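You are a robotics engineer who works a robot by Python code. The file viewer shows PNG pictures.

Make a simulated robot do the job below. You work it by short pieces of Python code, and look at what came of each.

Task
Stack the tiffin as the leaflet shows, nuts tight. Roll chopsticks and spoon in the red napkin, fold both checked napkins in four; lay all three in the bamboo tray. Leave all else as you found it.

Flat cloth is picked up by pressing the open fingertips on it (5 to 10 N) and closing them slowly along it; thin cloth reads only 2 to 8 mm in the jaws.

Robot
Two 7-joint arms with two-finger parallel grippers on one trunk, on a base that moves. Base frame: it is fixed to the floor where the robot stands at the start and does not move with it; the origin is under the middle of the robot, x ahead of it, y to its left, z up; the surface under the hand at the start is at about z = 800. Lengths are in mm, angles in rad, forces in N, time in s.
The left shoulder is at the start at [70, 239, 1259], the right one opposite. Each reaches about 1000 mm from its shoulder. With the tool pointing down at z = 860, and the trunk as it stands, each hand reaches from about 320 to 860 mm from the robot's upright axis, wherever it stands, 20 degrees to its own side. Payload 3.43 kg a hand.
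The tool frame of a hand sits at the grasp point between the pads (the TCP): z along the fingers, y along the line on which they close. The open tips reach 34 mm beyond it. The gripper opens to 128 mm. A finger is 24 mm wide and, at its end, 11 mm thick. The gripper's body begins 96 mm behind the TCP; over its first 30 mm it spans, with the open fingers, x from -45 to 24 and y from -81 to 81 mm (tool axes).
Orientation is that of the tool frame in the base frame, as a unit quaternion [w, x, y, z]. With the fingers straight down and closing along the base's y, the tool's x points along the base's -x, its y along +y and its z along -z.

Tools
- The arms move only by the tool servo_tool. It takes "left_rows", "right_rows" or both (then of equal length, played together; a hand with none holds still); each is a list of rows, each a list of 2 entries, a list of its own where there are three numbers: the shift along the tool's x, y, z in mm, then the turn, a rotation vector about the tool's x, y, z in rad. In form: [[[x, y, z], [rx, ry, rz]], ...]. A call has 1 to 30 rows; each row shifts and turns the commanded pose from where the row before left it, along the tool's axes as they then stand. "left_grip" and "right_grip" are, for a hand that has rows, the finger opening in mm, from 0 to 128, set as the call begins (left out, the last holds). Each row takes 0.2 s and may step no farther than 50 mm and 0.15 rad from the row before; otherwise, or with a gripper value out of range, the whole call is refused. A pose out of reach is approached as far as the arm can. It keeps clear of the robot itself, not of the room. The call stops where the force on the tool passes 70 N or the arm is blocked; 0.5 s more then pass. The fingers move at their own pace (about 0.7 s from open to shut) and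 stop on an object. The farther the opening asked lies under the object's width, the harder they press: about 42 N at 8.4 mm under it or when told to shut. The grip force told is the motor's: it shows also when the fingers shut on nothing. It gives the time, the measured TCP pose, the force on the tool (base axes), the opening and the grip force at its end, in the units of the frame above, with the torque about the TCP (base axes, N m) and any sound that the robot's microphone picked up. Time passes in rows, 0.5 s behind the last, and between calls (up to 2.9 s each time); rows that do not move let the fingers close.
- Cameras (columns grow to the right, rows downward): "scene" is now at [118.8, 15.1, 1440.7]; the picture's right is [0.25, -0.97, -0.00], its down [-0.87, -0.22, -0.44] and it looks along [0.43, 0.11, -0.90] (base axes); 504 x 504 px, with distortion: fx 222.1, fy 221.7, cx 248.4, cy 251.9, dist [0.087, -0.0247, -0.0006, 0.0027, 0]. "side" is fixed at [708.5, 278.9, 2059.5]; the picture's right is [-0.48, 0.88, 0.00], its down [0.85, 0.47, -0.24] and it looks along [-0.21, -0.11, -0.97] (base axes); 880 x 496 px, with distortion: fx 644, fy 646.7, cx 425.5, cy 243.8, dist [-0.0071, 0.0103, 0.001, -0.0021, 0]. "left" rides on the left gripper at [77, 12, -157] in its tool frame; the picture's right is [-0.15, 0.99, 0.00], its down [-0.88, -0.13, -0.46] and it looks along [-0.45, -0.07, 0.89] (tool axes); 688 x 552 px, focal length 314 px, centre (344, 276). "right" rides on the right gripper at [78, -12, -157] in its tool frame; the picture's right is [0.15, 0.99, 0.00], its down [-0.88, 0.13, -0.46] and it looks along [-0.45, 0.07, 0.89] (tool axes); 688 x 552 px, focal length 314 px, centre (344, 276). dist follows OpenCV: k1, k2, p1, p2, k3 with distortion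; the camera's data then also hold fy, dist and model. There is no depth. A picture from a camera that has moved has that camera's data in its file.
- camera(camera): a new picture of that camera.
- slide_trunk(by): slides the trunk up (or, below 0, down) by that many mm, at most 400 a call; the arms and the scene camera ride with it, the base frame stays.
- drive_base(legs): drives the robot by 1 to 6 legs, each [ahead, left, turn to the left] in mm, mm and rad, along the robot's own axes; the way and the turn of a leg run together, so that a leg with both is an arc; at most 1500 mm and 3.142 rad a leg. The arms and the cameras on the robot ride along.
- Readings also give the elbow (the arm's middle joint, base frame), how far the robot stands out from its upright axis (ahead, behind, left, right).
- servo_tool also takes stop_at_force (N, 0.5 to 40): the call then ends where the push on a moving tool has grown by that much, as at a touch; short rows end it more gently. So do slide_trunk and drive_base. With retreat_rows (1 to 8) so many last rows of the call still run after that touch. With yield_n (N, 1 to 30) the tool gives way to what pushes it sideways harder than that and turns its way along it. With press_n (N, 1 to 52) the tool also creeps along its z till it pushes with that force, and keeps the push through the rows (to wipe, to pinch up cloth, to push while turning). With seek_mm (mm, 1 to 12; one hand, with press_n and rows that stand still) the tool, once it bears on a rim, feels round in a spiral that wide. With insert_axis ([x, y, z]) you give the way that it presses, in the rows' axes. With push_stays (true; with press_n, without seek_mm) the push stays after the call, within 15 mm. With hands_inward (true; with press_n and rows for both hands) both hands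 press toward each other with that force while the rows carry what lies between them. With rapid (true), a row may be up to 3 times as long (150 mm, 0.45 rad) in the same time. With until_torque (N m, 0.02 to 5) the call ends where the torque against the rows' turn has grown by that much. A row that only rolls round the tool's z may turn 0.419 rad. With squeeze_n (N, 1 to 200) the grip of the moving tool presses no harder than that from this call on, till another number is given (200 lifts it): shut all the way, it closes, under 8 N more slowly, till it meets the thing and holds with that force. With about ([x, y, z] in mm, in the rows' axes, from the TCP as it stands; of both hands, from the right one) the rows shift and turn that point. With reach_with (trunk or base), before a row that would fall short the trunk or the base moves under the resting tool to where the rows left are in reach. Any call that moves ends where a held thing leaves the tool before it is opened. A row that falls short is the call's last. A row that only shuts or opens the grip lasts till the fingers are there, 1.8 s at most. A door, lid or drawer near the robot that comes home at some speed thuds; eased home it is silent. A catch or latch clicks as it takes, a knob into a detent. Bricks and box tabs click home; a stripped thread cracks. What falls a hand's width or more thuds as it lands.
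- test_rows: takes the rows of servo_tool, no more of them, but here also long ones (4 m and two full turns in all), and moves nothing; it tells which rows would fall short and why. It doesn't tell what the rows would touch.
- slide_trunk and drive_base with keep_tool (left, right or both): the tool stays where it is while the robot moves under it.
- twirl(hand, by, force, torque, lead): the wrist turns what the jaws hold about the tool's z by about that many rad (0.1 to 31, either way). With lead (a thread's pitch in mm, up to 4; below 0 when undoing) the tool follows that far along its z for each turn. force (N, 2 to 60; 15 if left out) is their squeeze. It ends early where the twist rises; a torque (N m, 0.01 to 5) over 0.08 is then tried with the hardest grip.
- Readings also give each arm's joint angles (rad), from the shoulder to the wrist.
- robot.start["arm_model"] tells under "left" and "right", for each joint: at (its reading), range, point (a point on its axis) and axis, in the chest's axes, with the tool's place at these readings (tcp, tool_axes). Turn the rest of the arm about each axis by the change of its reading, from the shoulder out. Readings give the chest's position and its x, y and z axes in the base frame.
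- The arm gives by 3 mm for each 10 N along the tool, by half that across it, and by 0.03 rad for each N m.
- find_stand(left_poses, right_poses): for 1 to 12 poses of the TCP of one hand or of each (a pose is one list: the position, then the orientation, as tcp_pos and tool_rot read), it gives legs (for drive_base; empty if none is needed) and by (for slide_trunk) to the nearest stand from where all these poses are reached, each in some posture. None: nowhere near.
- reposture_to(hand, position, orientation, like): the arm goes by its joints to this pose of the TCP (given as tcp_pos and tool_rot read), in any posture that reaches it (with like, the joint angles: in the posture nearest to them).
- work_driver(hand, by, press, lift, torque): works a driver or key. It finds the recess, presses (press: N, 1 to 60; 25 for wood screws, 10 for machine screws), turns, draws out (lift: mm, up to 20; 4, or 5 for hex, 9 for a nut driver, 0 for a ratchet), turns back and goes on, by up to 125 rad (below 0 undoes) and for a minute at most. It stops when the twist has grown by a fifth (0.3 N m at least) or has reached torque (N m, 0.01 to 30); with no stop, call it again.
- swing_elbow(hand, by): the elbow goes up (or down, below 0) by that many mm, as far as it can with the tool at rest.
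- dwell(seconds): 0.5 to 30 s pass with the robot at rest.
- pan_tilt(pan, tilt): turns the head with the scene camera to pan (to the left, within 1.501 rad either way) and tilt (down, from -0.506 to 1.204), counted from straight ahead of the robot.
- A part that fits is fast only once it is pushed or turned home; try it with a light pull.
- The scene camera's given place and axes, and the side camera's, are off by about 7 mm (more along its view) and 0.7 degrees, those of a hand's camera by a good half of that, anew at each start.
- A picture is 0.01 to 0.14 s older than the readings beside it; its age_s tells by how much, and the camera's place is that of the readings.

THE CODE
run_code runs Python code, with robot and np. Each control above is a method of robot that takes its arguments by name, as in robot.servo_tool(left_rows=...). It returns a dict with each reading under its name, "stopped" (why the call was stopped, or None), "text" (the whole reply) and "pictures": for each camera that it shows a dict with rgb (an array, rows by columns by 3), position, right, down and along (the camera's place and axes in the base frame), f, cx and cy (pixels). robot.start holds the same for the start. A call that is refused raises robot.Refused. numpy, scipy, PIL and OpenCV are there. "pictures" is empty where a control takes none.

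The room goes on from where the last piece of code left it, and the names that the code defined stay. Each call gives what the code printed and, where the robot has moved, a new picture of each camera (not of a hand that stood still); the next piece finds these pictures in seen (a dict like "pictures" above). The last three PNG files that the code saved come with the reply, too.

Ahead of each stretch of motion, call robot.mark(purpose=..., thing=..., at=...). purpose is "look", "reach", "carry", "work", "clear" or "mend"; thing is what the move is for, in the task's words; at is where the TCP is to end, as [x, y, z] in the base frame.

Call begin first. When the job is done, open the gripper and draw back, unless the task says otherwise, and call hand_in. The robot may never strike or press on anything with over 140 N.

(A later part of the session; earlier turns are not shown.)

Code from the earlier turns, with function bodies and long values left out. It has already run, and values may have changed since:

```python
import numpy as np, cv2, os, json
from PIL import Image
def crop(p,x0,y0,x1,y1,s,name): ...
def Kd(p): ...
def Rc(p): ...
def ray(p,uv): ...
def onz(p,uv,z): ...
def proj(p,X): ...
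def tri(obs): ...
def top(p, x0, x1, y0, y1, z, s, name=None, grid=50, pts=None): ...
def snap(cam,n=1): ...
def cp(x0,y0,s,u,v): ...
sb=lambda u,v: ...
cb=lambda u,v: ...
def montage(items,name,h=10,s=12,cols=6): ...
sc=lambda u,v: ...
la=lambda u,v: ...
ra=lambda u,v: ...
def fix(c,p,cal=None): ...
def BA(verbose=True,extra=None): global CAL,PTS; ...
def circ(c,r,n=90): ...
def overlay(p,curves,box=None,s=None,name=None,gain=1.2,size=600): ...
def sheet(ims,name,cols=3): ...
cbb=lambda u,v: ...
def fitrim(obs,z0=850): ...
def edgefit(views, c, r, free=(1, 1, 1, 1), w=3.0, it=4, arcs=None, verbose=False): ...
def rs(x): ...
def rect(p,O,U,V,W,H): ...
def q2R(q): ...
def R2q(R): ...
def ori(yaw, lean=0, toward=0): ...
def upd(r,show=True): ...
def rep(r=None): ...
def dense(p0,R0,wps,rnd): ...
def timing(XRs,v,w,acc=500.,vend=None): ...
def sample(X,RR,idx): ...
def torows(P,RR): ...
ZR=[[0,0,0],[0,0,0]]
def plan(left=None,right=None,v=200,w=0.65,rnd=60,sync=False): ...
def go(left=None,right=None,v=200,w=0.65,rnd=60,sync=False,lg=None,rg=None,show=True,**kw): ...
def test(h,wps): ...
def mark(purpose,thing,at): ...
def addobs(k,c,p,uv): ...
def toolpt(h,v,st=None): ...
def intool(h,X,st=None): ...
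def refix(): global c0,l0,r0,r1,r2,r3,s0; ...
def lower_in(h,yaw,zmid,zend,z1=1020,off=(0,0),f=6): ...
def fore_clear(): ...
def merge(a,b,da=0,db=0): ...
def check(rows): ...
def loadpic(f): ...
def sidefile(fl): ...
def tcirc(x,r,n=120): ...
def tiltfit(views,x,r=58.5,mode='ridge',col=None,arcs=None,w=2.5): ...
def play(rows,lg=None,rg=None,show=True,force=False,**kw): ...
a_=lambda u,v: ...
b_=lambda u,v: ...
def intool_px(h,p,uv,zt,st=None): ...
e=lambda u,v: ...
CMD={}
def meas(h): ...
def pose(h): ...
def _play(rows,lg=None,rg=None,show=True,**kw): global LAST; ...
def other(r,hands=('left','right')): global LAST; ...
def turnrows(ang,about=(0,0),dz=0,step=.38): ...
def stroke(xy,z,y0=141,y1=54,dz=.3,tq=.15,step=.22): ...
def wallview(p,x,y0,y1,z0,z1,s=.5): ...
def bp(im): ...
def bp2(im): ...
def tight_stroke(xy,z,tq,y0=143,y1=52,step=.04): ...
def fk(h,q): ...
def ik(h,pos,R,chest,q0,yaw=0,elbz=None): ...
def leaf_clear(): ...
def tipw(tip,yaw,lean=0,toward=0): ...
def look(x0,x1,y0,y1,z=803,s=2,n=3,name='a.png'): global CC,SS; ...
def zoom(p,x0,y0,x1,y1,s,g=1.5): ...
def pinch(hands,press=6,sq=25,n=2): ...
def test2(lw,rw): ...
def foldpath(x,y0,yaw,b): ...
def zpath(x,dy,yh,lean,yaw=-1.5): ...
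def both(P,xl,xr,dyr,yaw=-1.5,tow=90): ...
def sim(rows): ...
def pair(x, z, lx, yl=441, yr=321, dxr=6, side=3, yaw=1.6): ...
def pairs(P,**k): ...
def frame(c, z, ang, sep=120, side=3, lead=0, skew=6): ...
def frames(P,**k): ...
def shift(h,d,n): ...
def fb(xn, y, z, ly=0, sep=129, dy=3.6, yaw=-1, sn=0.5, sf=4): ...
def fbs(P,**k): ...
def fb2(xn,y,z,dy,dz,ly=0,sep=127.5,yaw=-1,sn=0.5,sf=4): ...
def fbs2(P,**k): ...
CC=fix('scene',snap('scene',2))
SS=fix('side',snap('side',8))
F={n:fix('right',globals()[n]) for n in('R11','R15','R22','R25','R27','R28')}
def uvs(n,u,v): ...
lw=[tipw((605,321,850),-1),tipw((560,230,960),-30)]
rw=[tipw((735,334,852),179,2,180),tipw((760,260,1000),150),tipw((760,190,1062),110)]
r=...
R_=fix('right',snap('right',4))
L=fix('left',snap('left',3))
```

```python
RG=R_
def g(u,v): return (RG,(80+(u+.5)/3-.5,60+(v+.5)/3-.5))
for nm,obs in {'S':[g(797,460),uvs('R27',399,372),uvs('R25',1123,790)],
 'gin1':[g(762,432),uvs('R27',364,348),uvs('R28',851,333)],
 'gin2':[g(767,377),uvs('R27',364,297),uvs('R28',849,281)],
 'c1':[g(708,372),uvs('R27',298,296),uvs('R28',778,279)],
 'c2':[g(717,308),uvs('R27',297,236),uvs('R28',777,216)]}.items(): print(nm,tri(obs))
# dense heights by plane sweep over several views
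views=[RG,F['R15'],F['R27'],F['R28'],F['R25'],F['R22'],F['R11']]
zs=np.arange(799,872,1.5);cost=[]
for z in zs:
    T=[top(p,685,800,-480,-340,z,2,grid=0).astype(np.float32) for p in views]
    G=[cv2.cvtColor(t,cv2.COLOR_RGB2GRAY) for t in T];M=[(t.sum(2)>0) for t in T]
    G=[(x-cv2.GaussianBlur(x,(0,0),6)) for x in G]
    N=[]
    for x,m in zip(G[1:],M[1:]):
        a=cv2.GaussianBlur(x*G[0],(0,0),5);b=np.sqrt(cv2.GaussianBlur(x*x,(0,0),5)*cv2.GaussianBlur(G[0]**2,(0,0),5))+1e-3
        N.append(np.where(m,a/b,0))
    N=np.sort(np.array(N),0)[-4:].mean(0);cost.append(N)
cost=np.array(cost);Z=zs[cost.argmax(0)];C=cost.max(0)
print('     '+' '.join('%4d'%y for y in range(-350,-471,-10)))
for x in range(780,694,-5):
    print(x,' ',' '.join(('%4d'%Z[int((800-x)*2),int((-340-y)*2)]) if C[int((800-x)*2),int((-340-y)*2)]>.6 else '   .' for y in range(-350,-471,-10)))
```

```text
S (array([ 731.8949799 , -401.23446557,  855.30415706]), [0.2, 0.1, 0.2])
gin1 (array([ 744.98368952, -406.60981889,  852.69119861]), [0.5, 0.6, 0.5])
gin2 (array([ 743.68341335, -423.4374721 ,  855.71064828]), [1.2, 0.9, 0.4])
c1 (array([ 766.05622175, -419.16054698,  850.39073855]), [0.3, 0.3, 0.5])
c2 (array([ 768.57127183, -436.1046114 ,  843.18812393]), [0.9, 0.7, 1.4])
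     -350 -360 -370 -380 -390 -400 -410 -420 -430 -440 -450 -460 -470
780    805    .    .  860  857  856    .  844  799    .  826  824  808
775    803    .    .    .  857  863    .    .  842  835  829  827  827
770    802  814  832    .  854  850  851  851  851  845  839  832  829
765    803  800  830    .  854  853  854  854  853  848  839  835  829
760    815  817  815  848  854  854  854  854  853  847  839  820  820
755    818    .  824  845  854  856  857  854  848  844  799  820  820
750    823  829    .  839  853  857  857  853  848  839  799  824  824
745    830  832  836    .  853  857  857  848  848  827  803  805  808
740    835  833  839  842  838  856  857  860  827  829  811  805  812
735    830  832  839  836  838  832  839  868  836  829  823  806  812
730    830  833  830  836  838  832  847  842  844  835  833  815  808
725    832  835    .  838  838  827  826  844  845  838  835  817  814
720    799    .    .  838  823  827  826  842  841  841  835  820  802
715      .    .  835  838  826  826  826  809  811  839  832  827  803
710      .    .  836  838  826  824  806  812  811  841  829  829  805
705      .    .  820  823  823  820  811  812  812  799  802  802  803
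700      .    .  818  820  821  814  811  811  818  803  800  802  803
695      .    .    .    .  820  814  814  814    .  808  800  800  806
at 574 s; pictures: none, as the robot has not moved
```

```python
mark('reach','green checked napkin',tipw((755,-409,860),90,60,0)[0])
r=go(right=[tipw((705,-407,890),90,50,0),tipw((724,-409,861),90,60,0)],v=90,w=0.6,rnd=20,rg=26)
R_=fix('right',snap('right',3))
im=cv2.resize(R_['rgb'][120:330,210:450],None,fx=5,fy=5,interpolation=cv2.INTER_CUBIC)
for X in ((731.9,-401.2,855.3),(743.7,-423.4,855.7)):
    u,v=proj(R_,np.array([X]))[0];cv2.drawMarker(im,(int((u-210+.5)*5),int((v-120+.5)*5)),(255,0,255),cv2.MARKER_CROSS,14,1)
Image.fromarray(im).save('r.png');print(toolpt('right',[0,13,34]),toolpt('right',[0,-13,34]))
```

```text
t=576.1 stop=None
 right p=[694.4, -410.5, 877.4] yaw=89.7 z=[ 0.865 -0.001 -0.502] F=[2.0, 0.8, -0.5] T=[-0.11, 0.03, -0.12] w=27.5 gf=0.1 elb=[297.0, -649.0, 1142.0]
[ 717.28142588 -410.51611978  849.09028277] [ 730.33180169 -410.57982349  871.57769331]
at 576 s; pictures: scene, right, side, r.png
```

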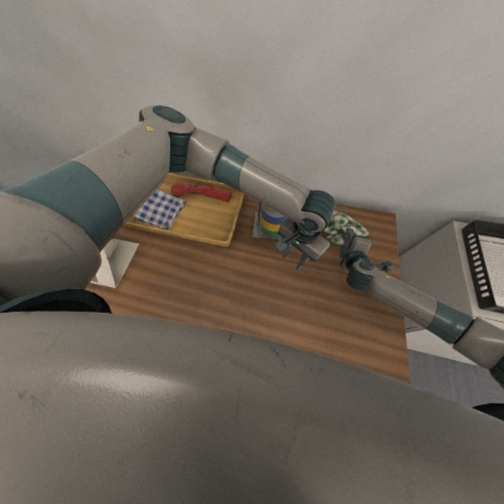

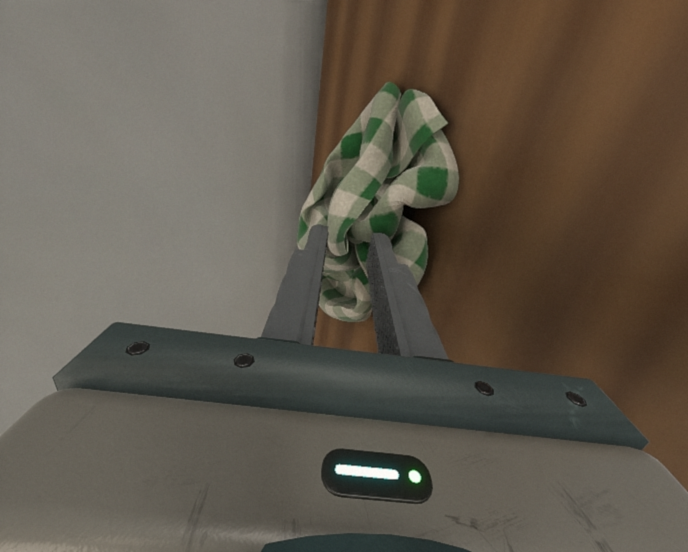

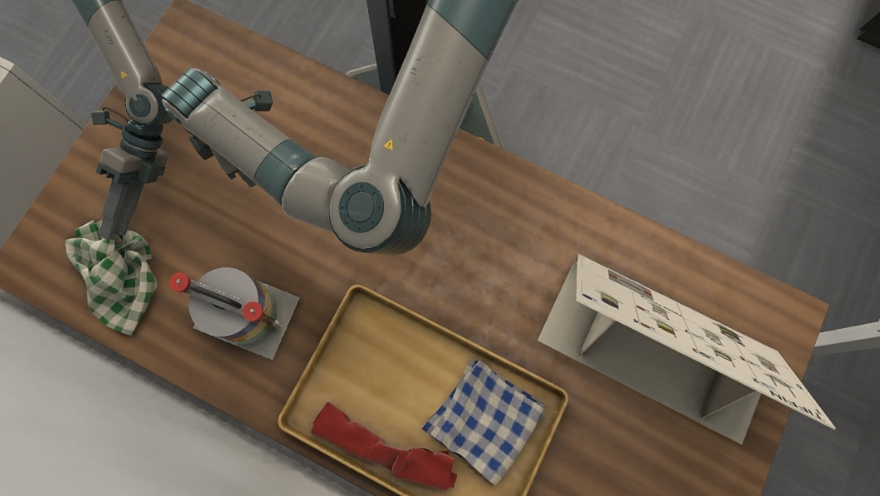

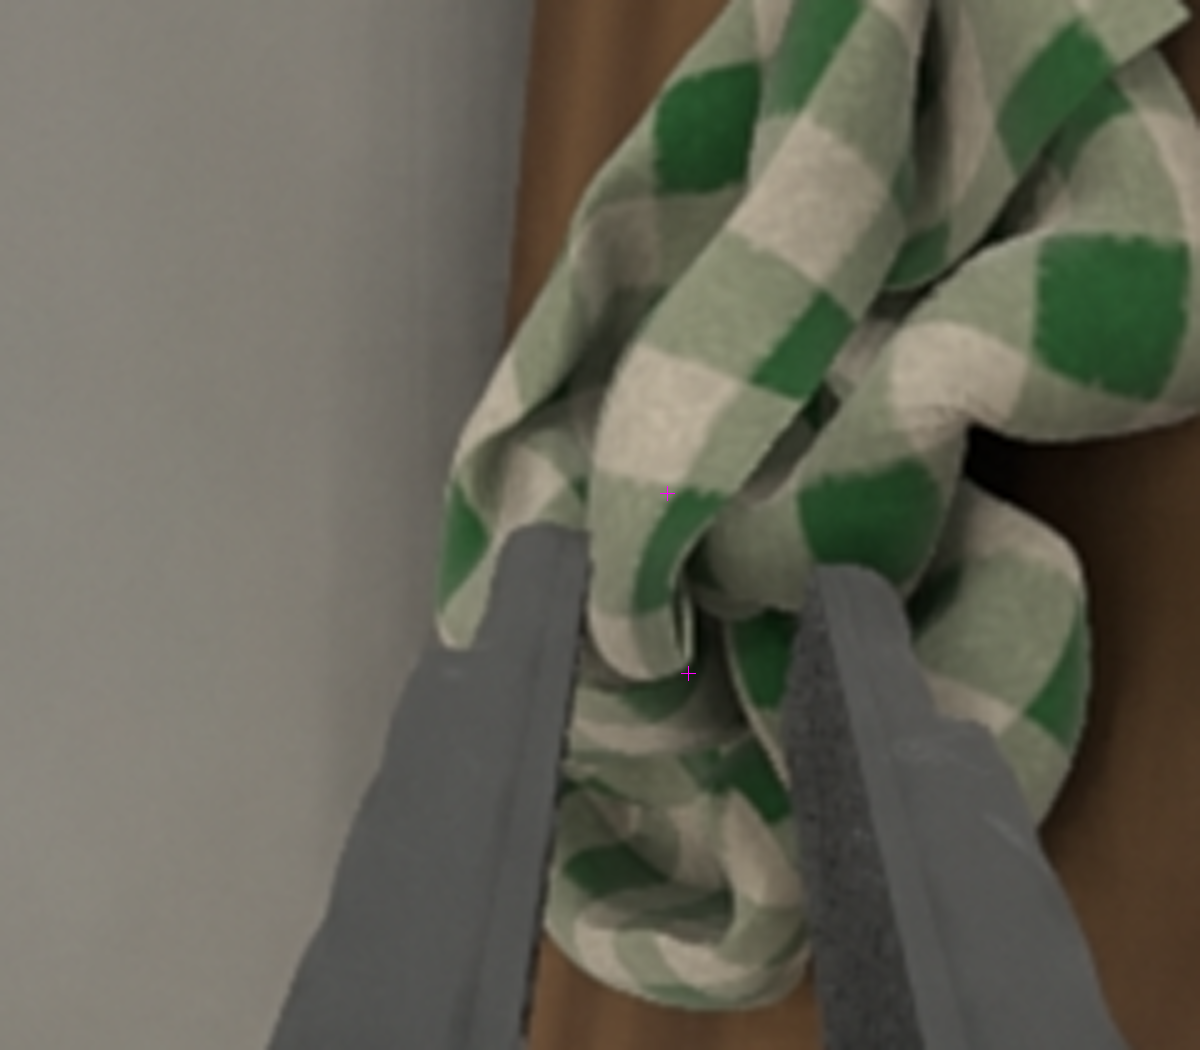

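```python
r=go(right=[tipw((754,-410,860.5),90,60,0)],v=50)
r=play({'right':[ZR]*2},rg=0,squeeze_n=25,force=True)
def chk(**k):
    return test2(k.get('left',[pose('left')]),k.get('right',[pose('right')]))
rw=[tipw((745,-410,920),90,55,0),tipw((640,-390,1100),80,25,0),tipw((545,-350,1255),70,0,0)]
lw=[tipw((420,-60,1010),-60,10,-60),tipw((400,10,1020),-75,25,-60)]
print(chk(left=lw,right=rw))
R_=fix('right',snap('right',2));Image.fromarray(cv2.resize(R_['rgb'][120:330,210:450],None,fx=4,fy=4,interpolation=cv2.INTER_CUBIC)).save('r.png')
```

```text
t=577.3 stop=None
 right p=[724.1, -410.5, 878.0] yaw=89.8 z=[ 0.866  0.001 -0.5  ] F=[1.4, 0.4, -0.8] T=[-0.08, -0.08, -0.07] w=27.5 gf=0.1 elb=[314.0, -639.0, 1143.0]
t=579.2 stop=None
 right p=[724.0, -410.9, 877.6] yaw=89.2 z=[ 0.868  0.004 -0.497] F=[1.2, 0.6, -0.6] T=[-0.1, -0.06, -0.1] w=1.8 gf=25.5 elb=[312.0, -639.0, 1142.0]
left hand would fall short: row 2, 3 (row 2: joint 4 at its end (1 is at the shoulder); short by 58.0 mm and 0.262 rad; the last pose is in reach with the trunk moved by -450.0 mm; with reach_with the robot looks for a place from which the rows are in reach)
at 579 s; pictures: scene, right, side, r.png
```

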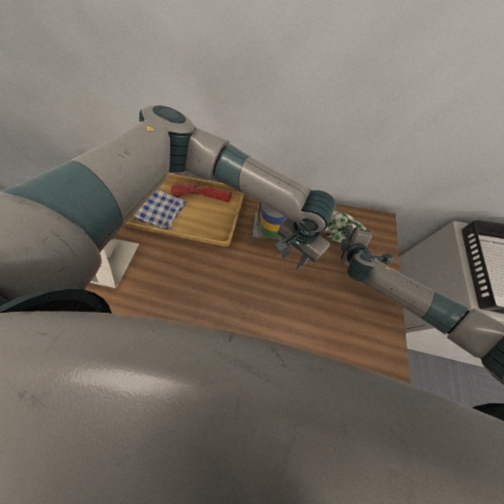

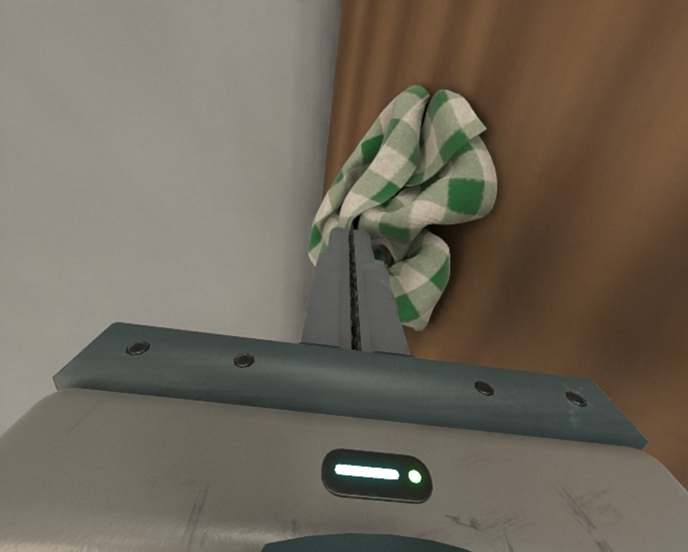

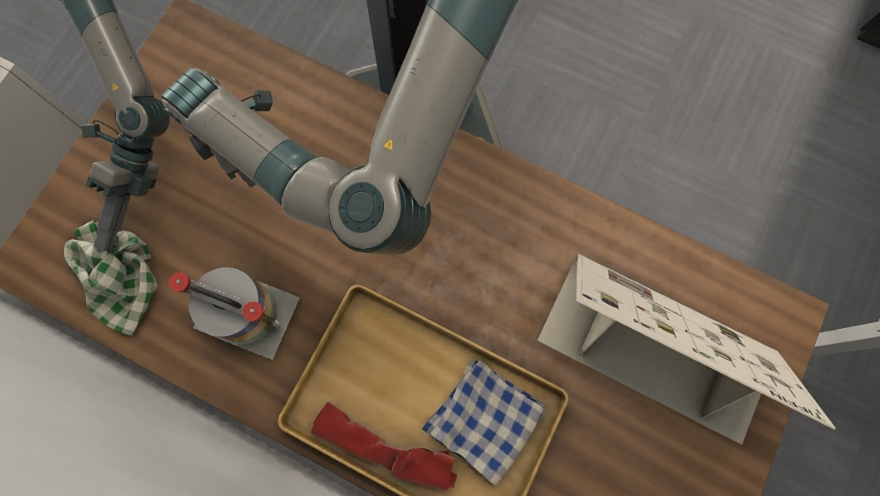

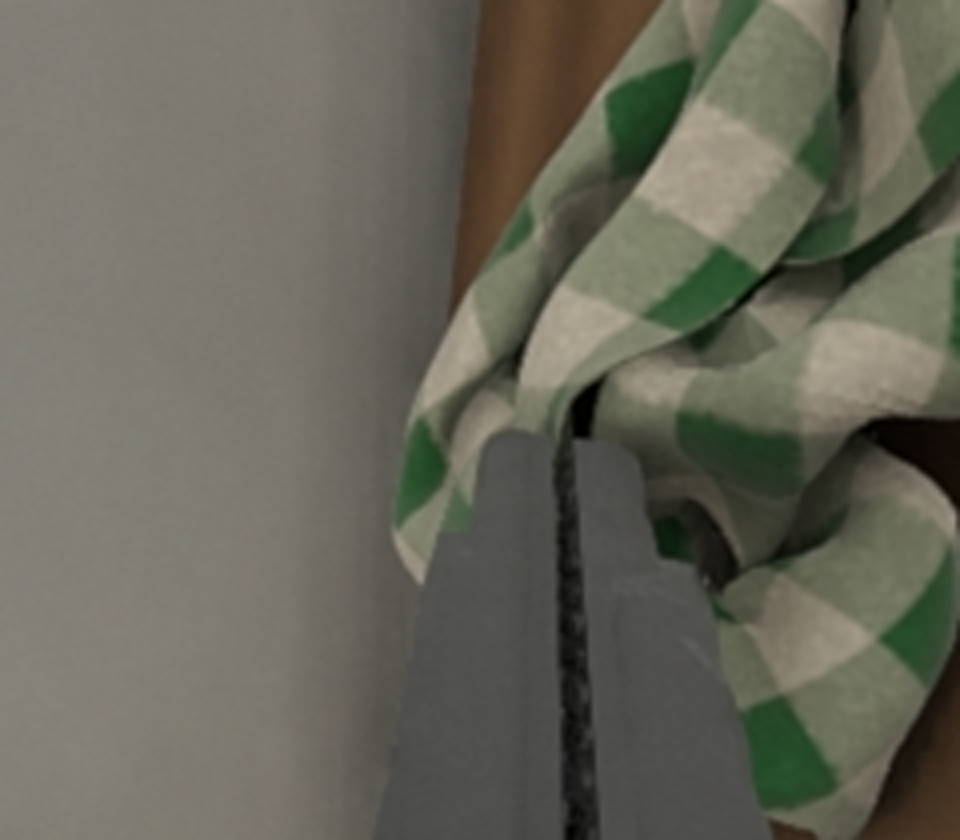

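```python
mark('carry','green checked napkin',(545,-370,1310))
rw=[tipw((748,-410,930),90,52,0),tipw((650,-395,1120),90,22,0),tipw((545,-370,1275),90,0,0)]
lw=[tipw((530,-130,1010),-70,35,-90),tipw((540,-90,1040),-90,62,-90)]
r=go(left=lw,right=rw,v=150,w=0.6,rnd=60)
print(leaf_clear())
def views(n=2):
    global SS,CC,L,R_
    SS=fix('side',snap('side',n));CC=fix('scene',snap('scene',n));L=fix('left',snap('left',n));R_=fix('right',snap('right',n))
views()
sheet([zoom(SS,0,0,300,300,3,1),zoom(CC,260,60,460,330,3.33,1)],'a.png',2)
Image.fromarray(L['rgb'][::-1,::-1]).resize((1032,828),Image.LANCZOS).save('l.png')
```

```text
t=584.3 stop=None
 left p=[539.7, -58.8, 1054.9] yaw=-89.9 z=[ 0.    -0.883 -0.469] F=[1.7, -1.8, -0.4] T=[0.05, 0.1, -0.21] w=46.0 gf=0.0 elb=[355.0, 410.0, 1285.0]
 right p=[544.5, -369.2, 1309.2] yaw=90.2 z=[-0.001 -0.001 -1.   ] F=[-0.1, 0.3, -0.6] T=[-0.06, -0.04, -0.01] w=1.8 gf=25.3 elb=[446.0, -687.0, 1478.0]
(197, 242)
at 586 s; pictures: scene, right, left, side, a.png, l.png
```

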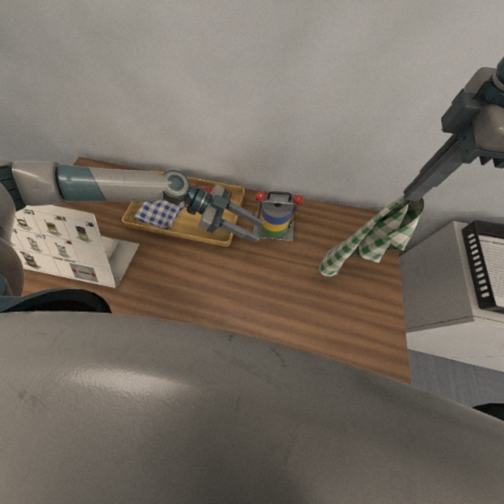

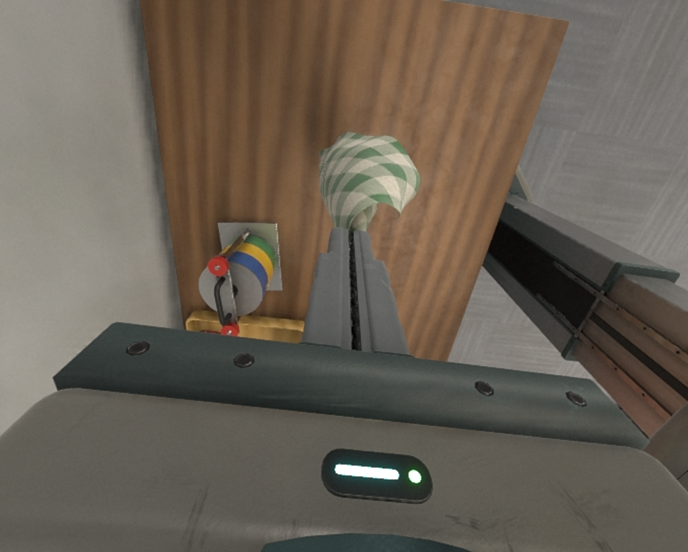

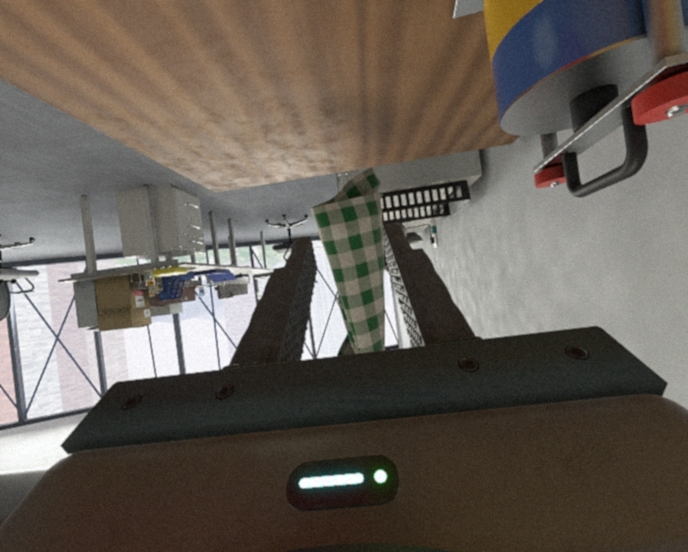

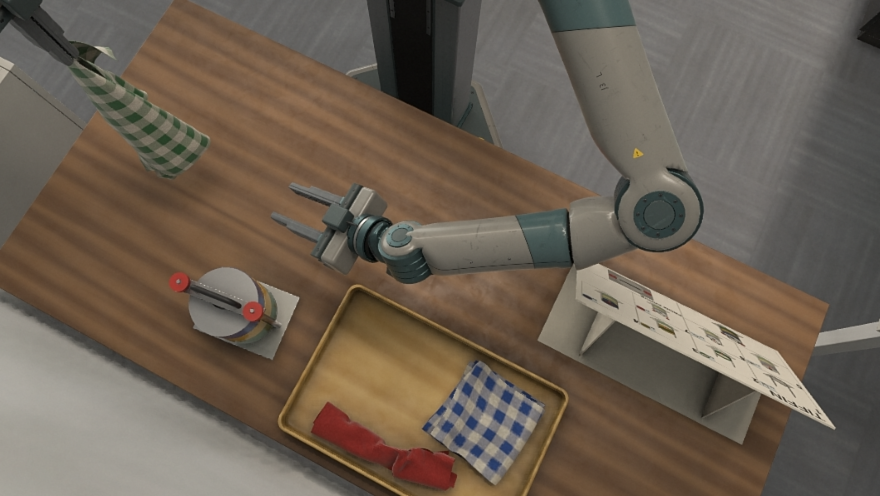

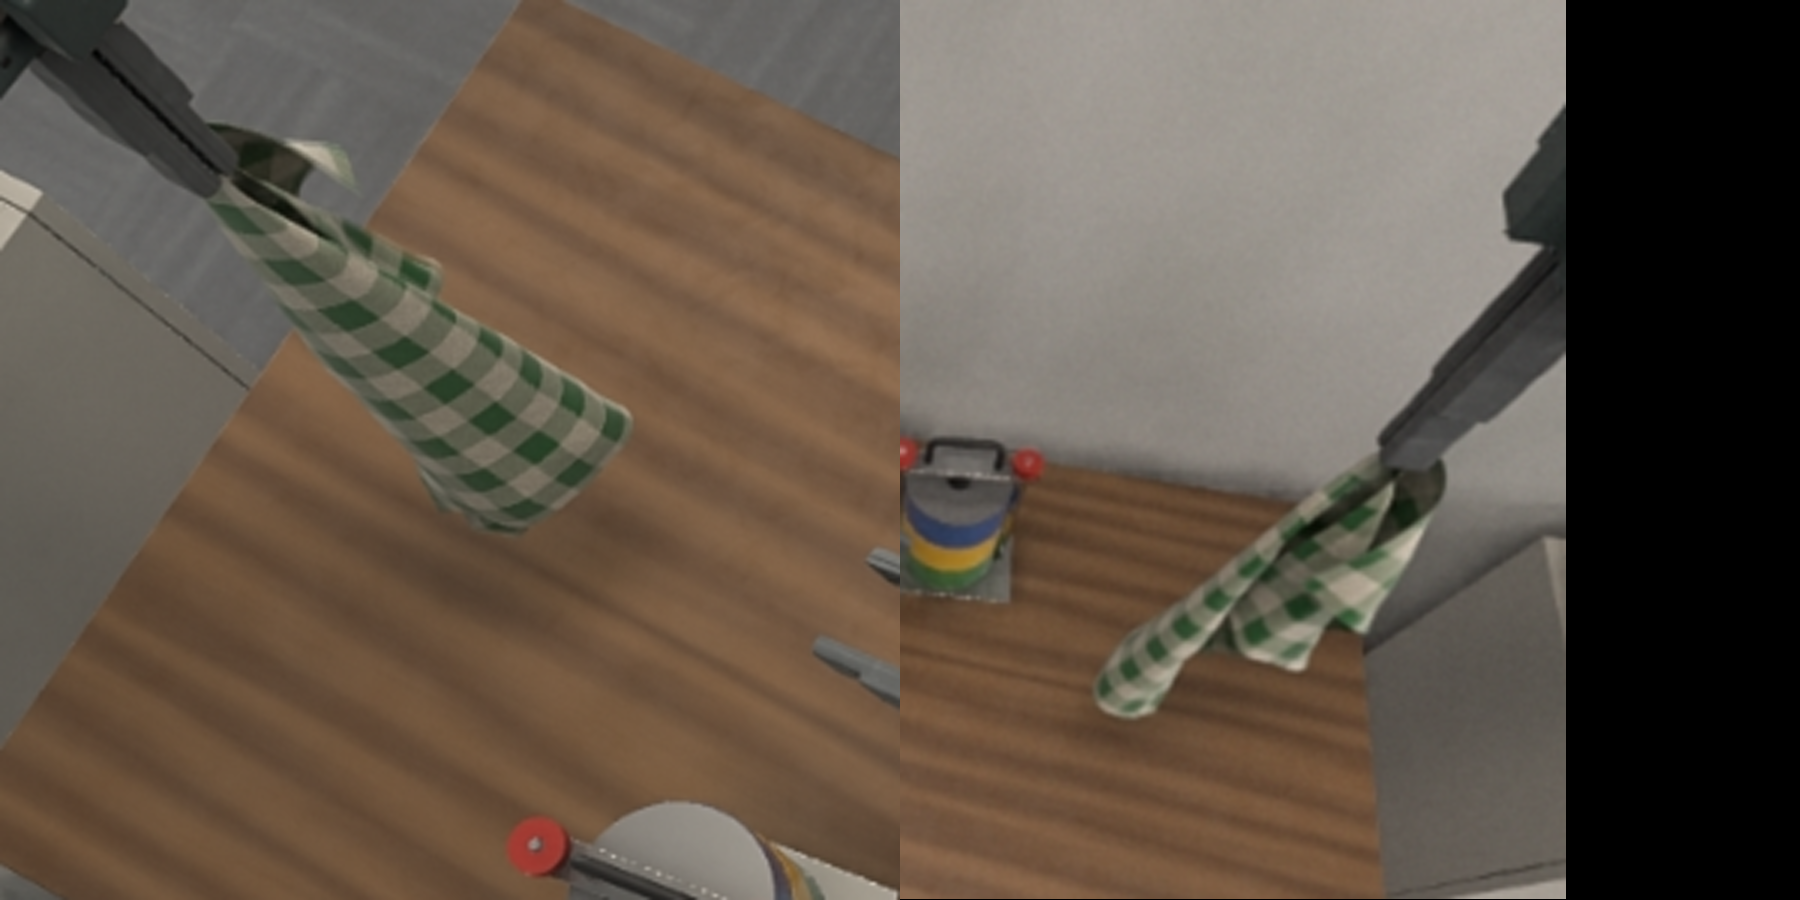

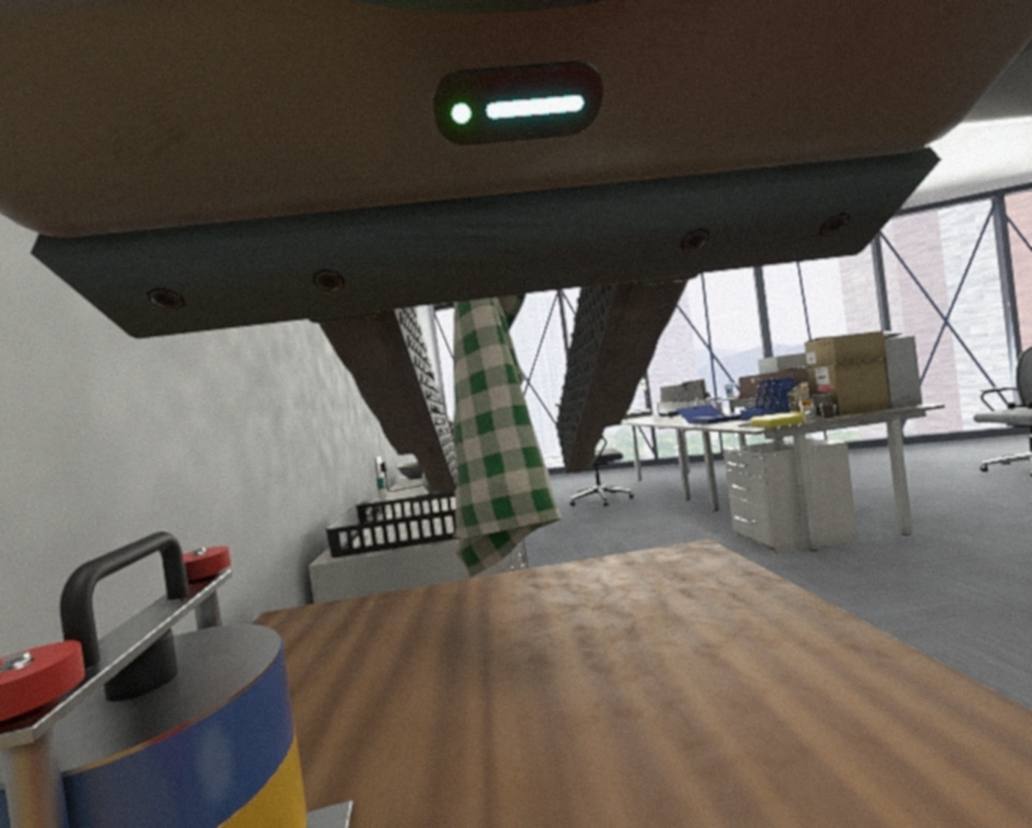

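```python
views(5)
def zg(p,x0,y0,x1,y1,s,g=.8):
    im=cv2.resize(p['rgb'][y0:y1,x0:x1],None,fx=s,fy=s,interpolation=cv2.INTER_CUBIC)
    im=np.clip(255*(im/255.)**g,0,255).astype(np.uint8);im=np.ascontiguousarray(im)
    for x in range((x0//10+1)*10,x1,10):
        c=int((x-x0+.5)*s);cv2.line(im,(c,0),(c,6),(255,255,0),1)
        if x%20==0:cv2.putText(im,str(x),(c-12,18),0,.4,(255,255,0),1,cv2.LINE_AA)
    for y in range((y0//10+1)*10,y1,10):
        c=int((y-y0+.5)*s);cv2.line(im,(0,c),(6,c),(255,255,0),1)
        if y%20==0:cv2.putText(im,str(y),(8,c+4),0,.4,(255,255,0),1,cv2.LINE_AA)
    return im
sheet([zg(SS,60,30,220,190,6),zg(CC,310,180,430,290,8)],'a.png',2)
sheet([zg(R_,300,120,440,240,6),zg(L,290,150,410,370,4)],'b.png',2)
```

```text
at 586 s; pictures: a.png, b.png
```

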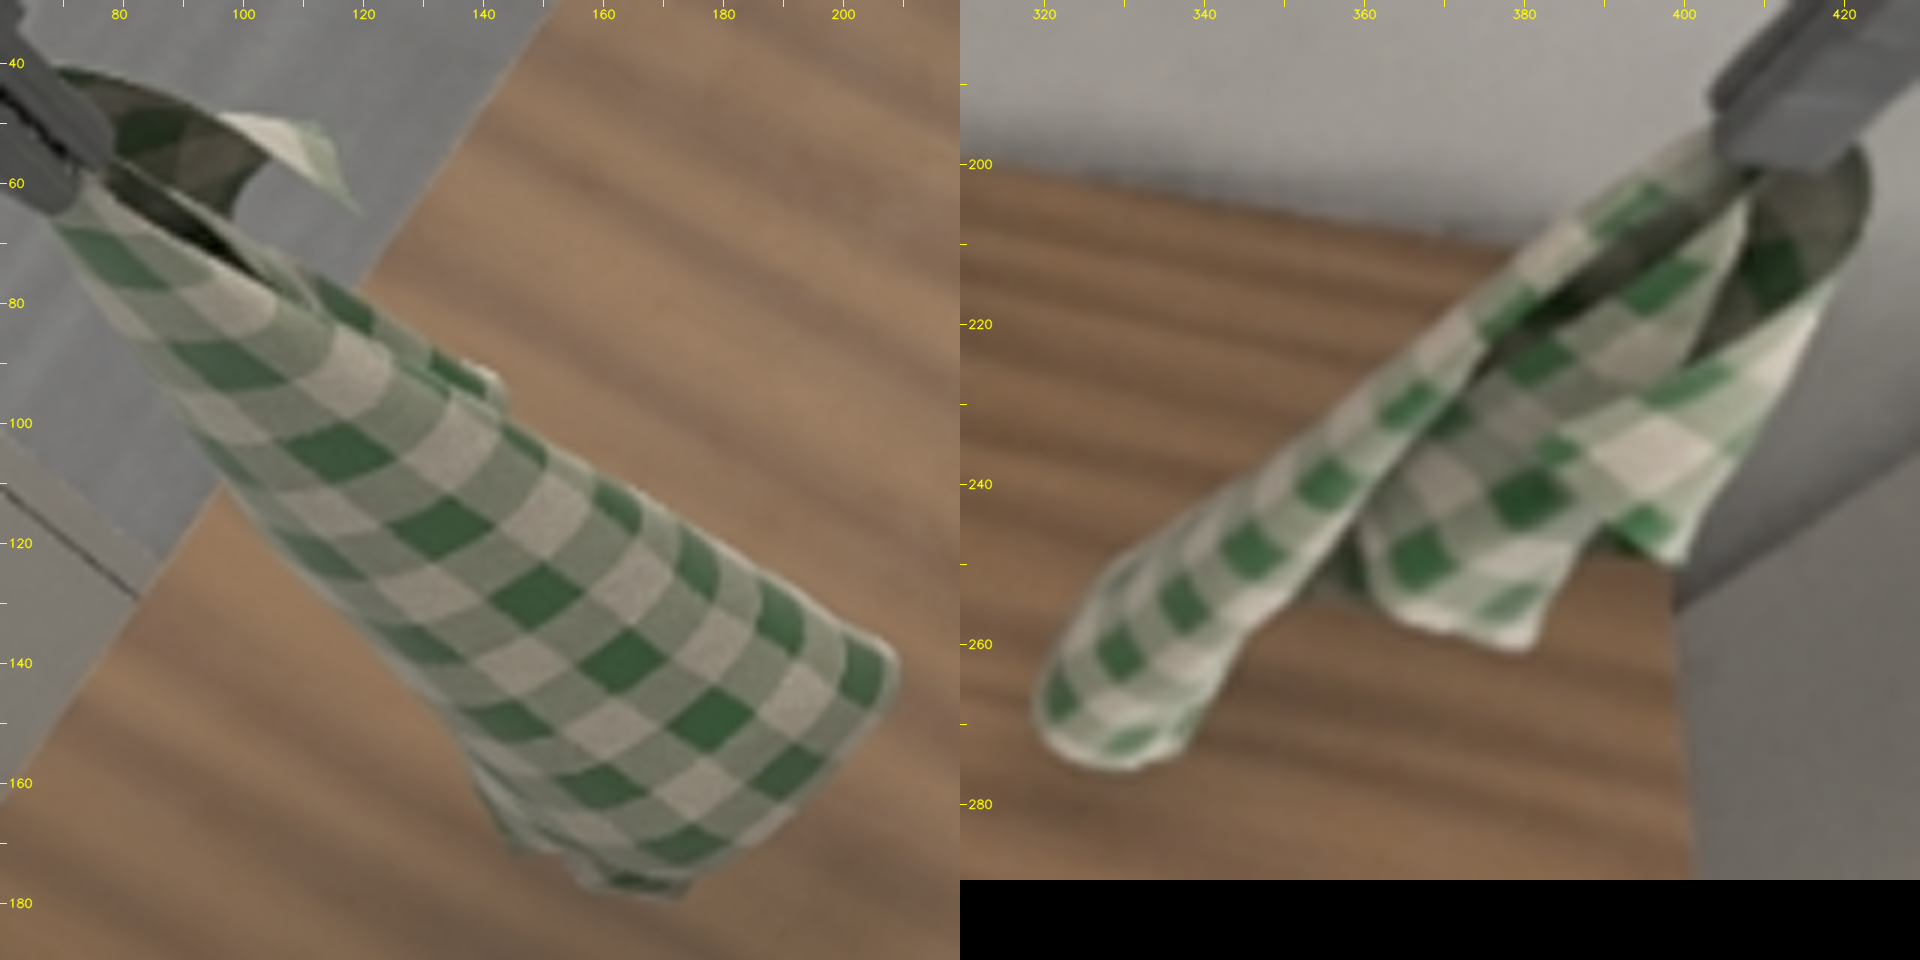

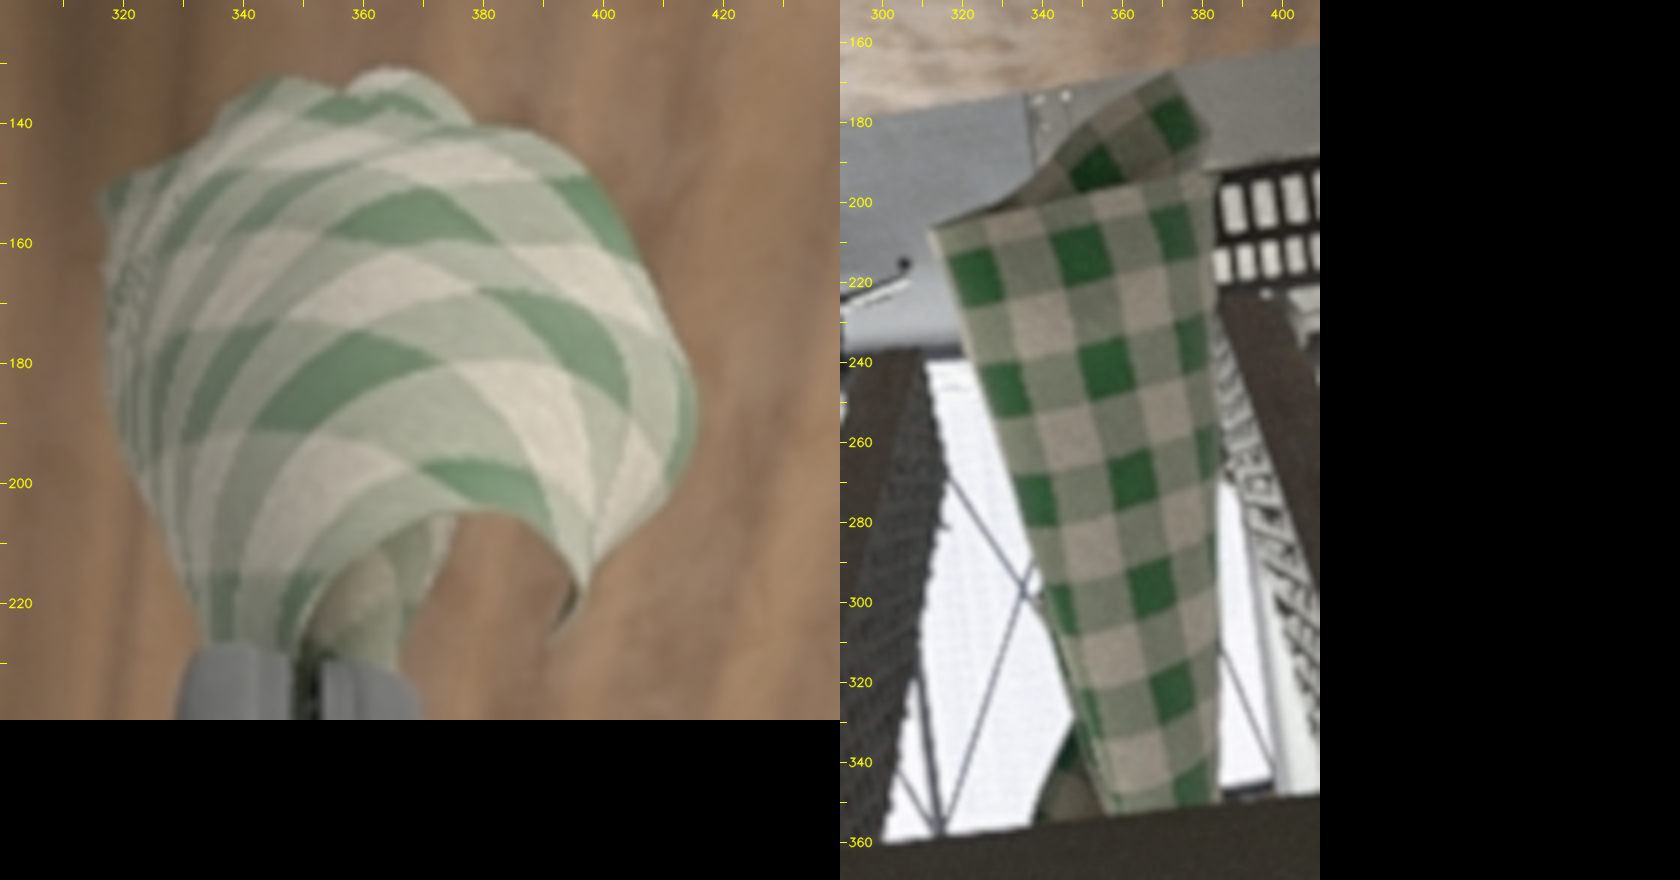

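```python
print('C1',tri([(SS,(119.5,65)),(CC,(399.6,249.7)),(R_,(391.5,226))]))
print('C1 side+right',tri([(SS,(119.5,65)),(R_,(391.5,226))]))
print('C2?',tri([(SS,(142,92)),(CC,(380.5,260.3))]))
print('cone low near',tri([(SS,(208,139)),(L,(312,206))]))
print('lowest',tri([(SS,(173,179)),(L,(372.5,167))]),tri([(SS,(145,172)),(L,(372.5,167))]))
def epi(p,uv,q,zs): return [(z,np.round(onz(p,uv,z)),np.round(proj(q,np.array([onz(p,uv,z)]))[0],1)) for z in zs]
for e in epi(SS,(119.5,65),CC,(1100,1130,1160,1190,1220)):print(e)
for e in epi(CC,(399.6,249.7),R_,(1100,1130,1160,1190,1220)):print(e, np.round(proj(SS,np.array([e[1]]))[0],1))
for e in epi(CC,(380.5,260.3),SS,(1050,1080,1100,1130,1160)):print(e)
```

```text
C1 (array([ 492.73604942, -377.37891224, 1184.58843716]), [11.2, 27.7, 18.8])
C1 side+right (array([ 502.07074317, -361.89702482, 1190.19483298]), [0.0, 0.0])
C2? (array([ 498.88121968, -400.75560581, 1079.20710807]), [15.6, 15.6])
cone low near (array([ 490.0806761 , -306.80569865,  952.28459123]), [0.1, 0.1])
lowest (array([ 580.24031147, -348.86441636,  897.41098443]), [1.1, 1.1]) (array([ 588.33449257, -419.30144021,  872.24800138]), [2.2, 2.2])
(1100, array([ 480., -429., 1100.]), array([389.8, 267.2]))
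(1130, array([ 487., -406., 1130.]), array([387. , 257.6]))
(1160, array([ 495., -384., 1160.]), array([384. , 247.1]))
(1190, array([ 502., -362., 1190.]), array([380.7, 235.8]))
(1220, array([ 509., -340., 1220.]), array([377.3, 223.5]))
(1100, array([ 537., -453., 1100.]), array([366.6, 111. ])) [86.9 86.1]
(1130, array([ 516., -435., 1130.]), array([385.3, 134.4])) [94.3 71.4]
(1160, array([ 496., -417., 1160.]), array([406.3, 160.6])) [101.6  56.5]
(1190, array([ 476., -399., 1190.]), array([429.8, 190.1])) [109.4  40.7]
(1220, array([ 456., -381., 1220.]), array([456.4, 223.4])) [117.6  23.9]
(1050, array([ 524., -433., 1050.]), array([116.3,  99.2]))
(1080, array([ 506., -418., 1080.]), array([121.5,  86.3]))
(1100, array([ 494., -407., 1100.]), array([125.2,  77.4]))
(1130, array([ 476., -392., 1130.]), array([130.9,  63.4]))
(1160, array([ 459., -377., 1160.]), array([137. ,  48.7]))
at 586 s; pictures: none, as the robot has not moved
```

```python
mark('reach','green checked napkin',tipw((501,-387,1189),-90,57,-90)[0])
r=go(left=[tipw((505,-250,1215),-90,58,-90),tipw((499,-335,1223),-90,57,-90)],v=150,rnd=50,lg=24)
views(3)
sheet([zg(SS,60,20,200,160,6),zg(L,270,130,430,330,4.2)],'a.png',2)
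sheet([zg(R_,320,150,480,310,5),zg(CC,330,180,430,280,8)],'b.png',2)
print(proj(L,np.array([[502,-362,1190.]])))
```

```text
t=590.4 stop=None
 left p=[499.1, -305.7, 1242.1] yaw=-90.0 z=[ 0.001 -0.839 -0.545] F=[1.7, -1.5, 0.2] T=[0.12, 0.12, -0.19] w=23.5 gf=0.0 elb=[529.0, 229.0, 1396.0]
[[347.21789612 212.22847134]]
at 590 s; pictures: scene, left, side, a.png, b.png
```

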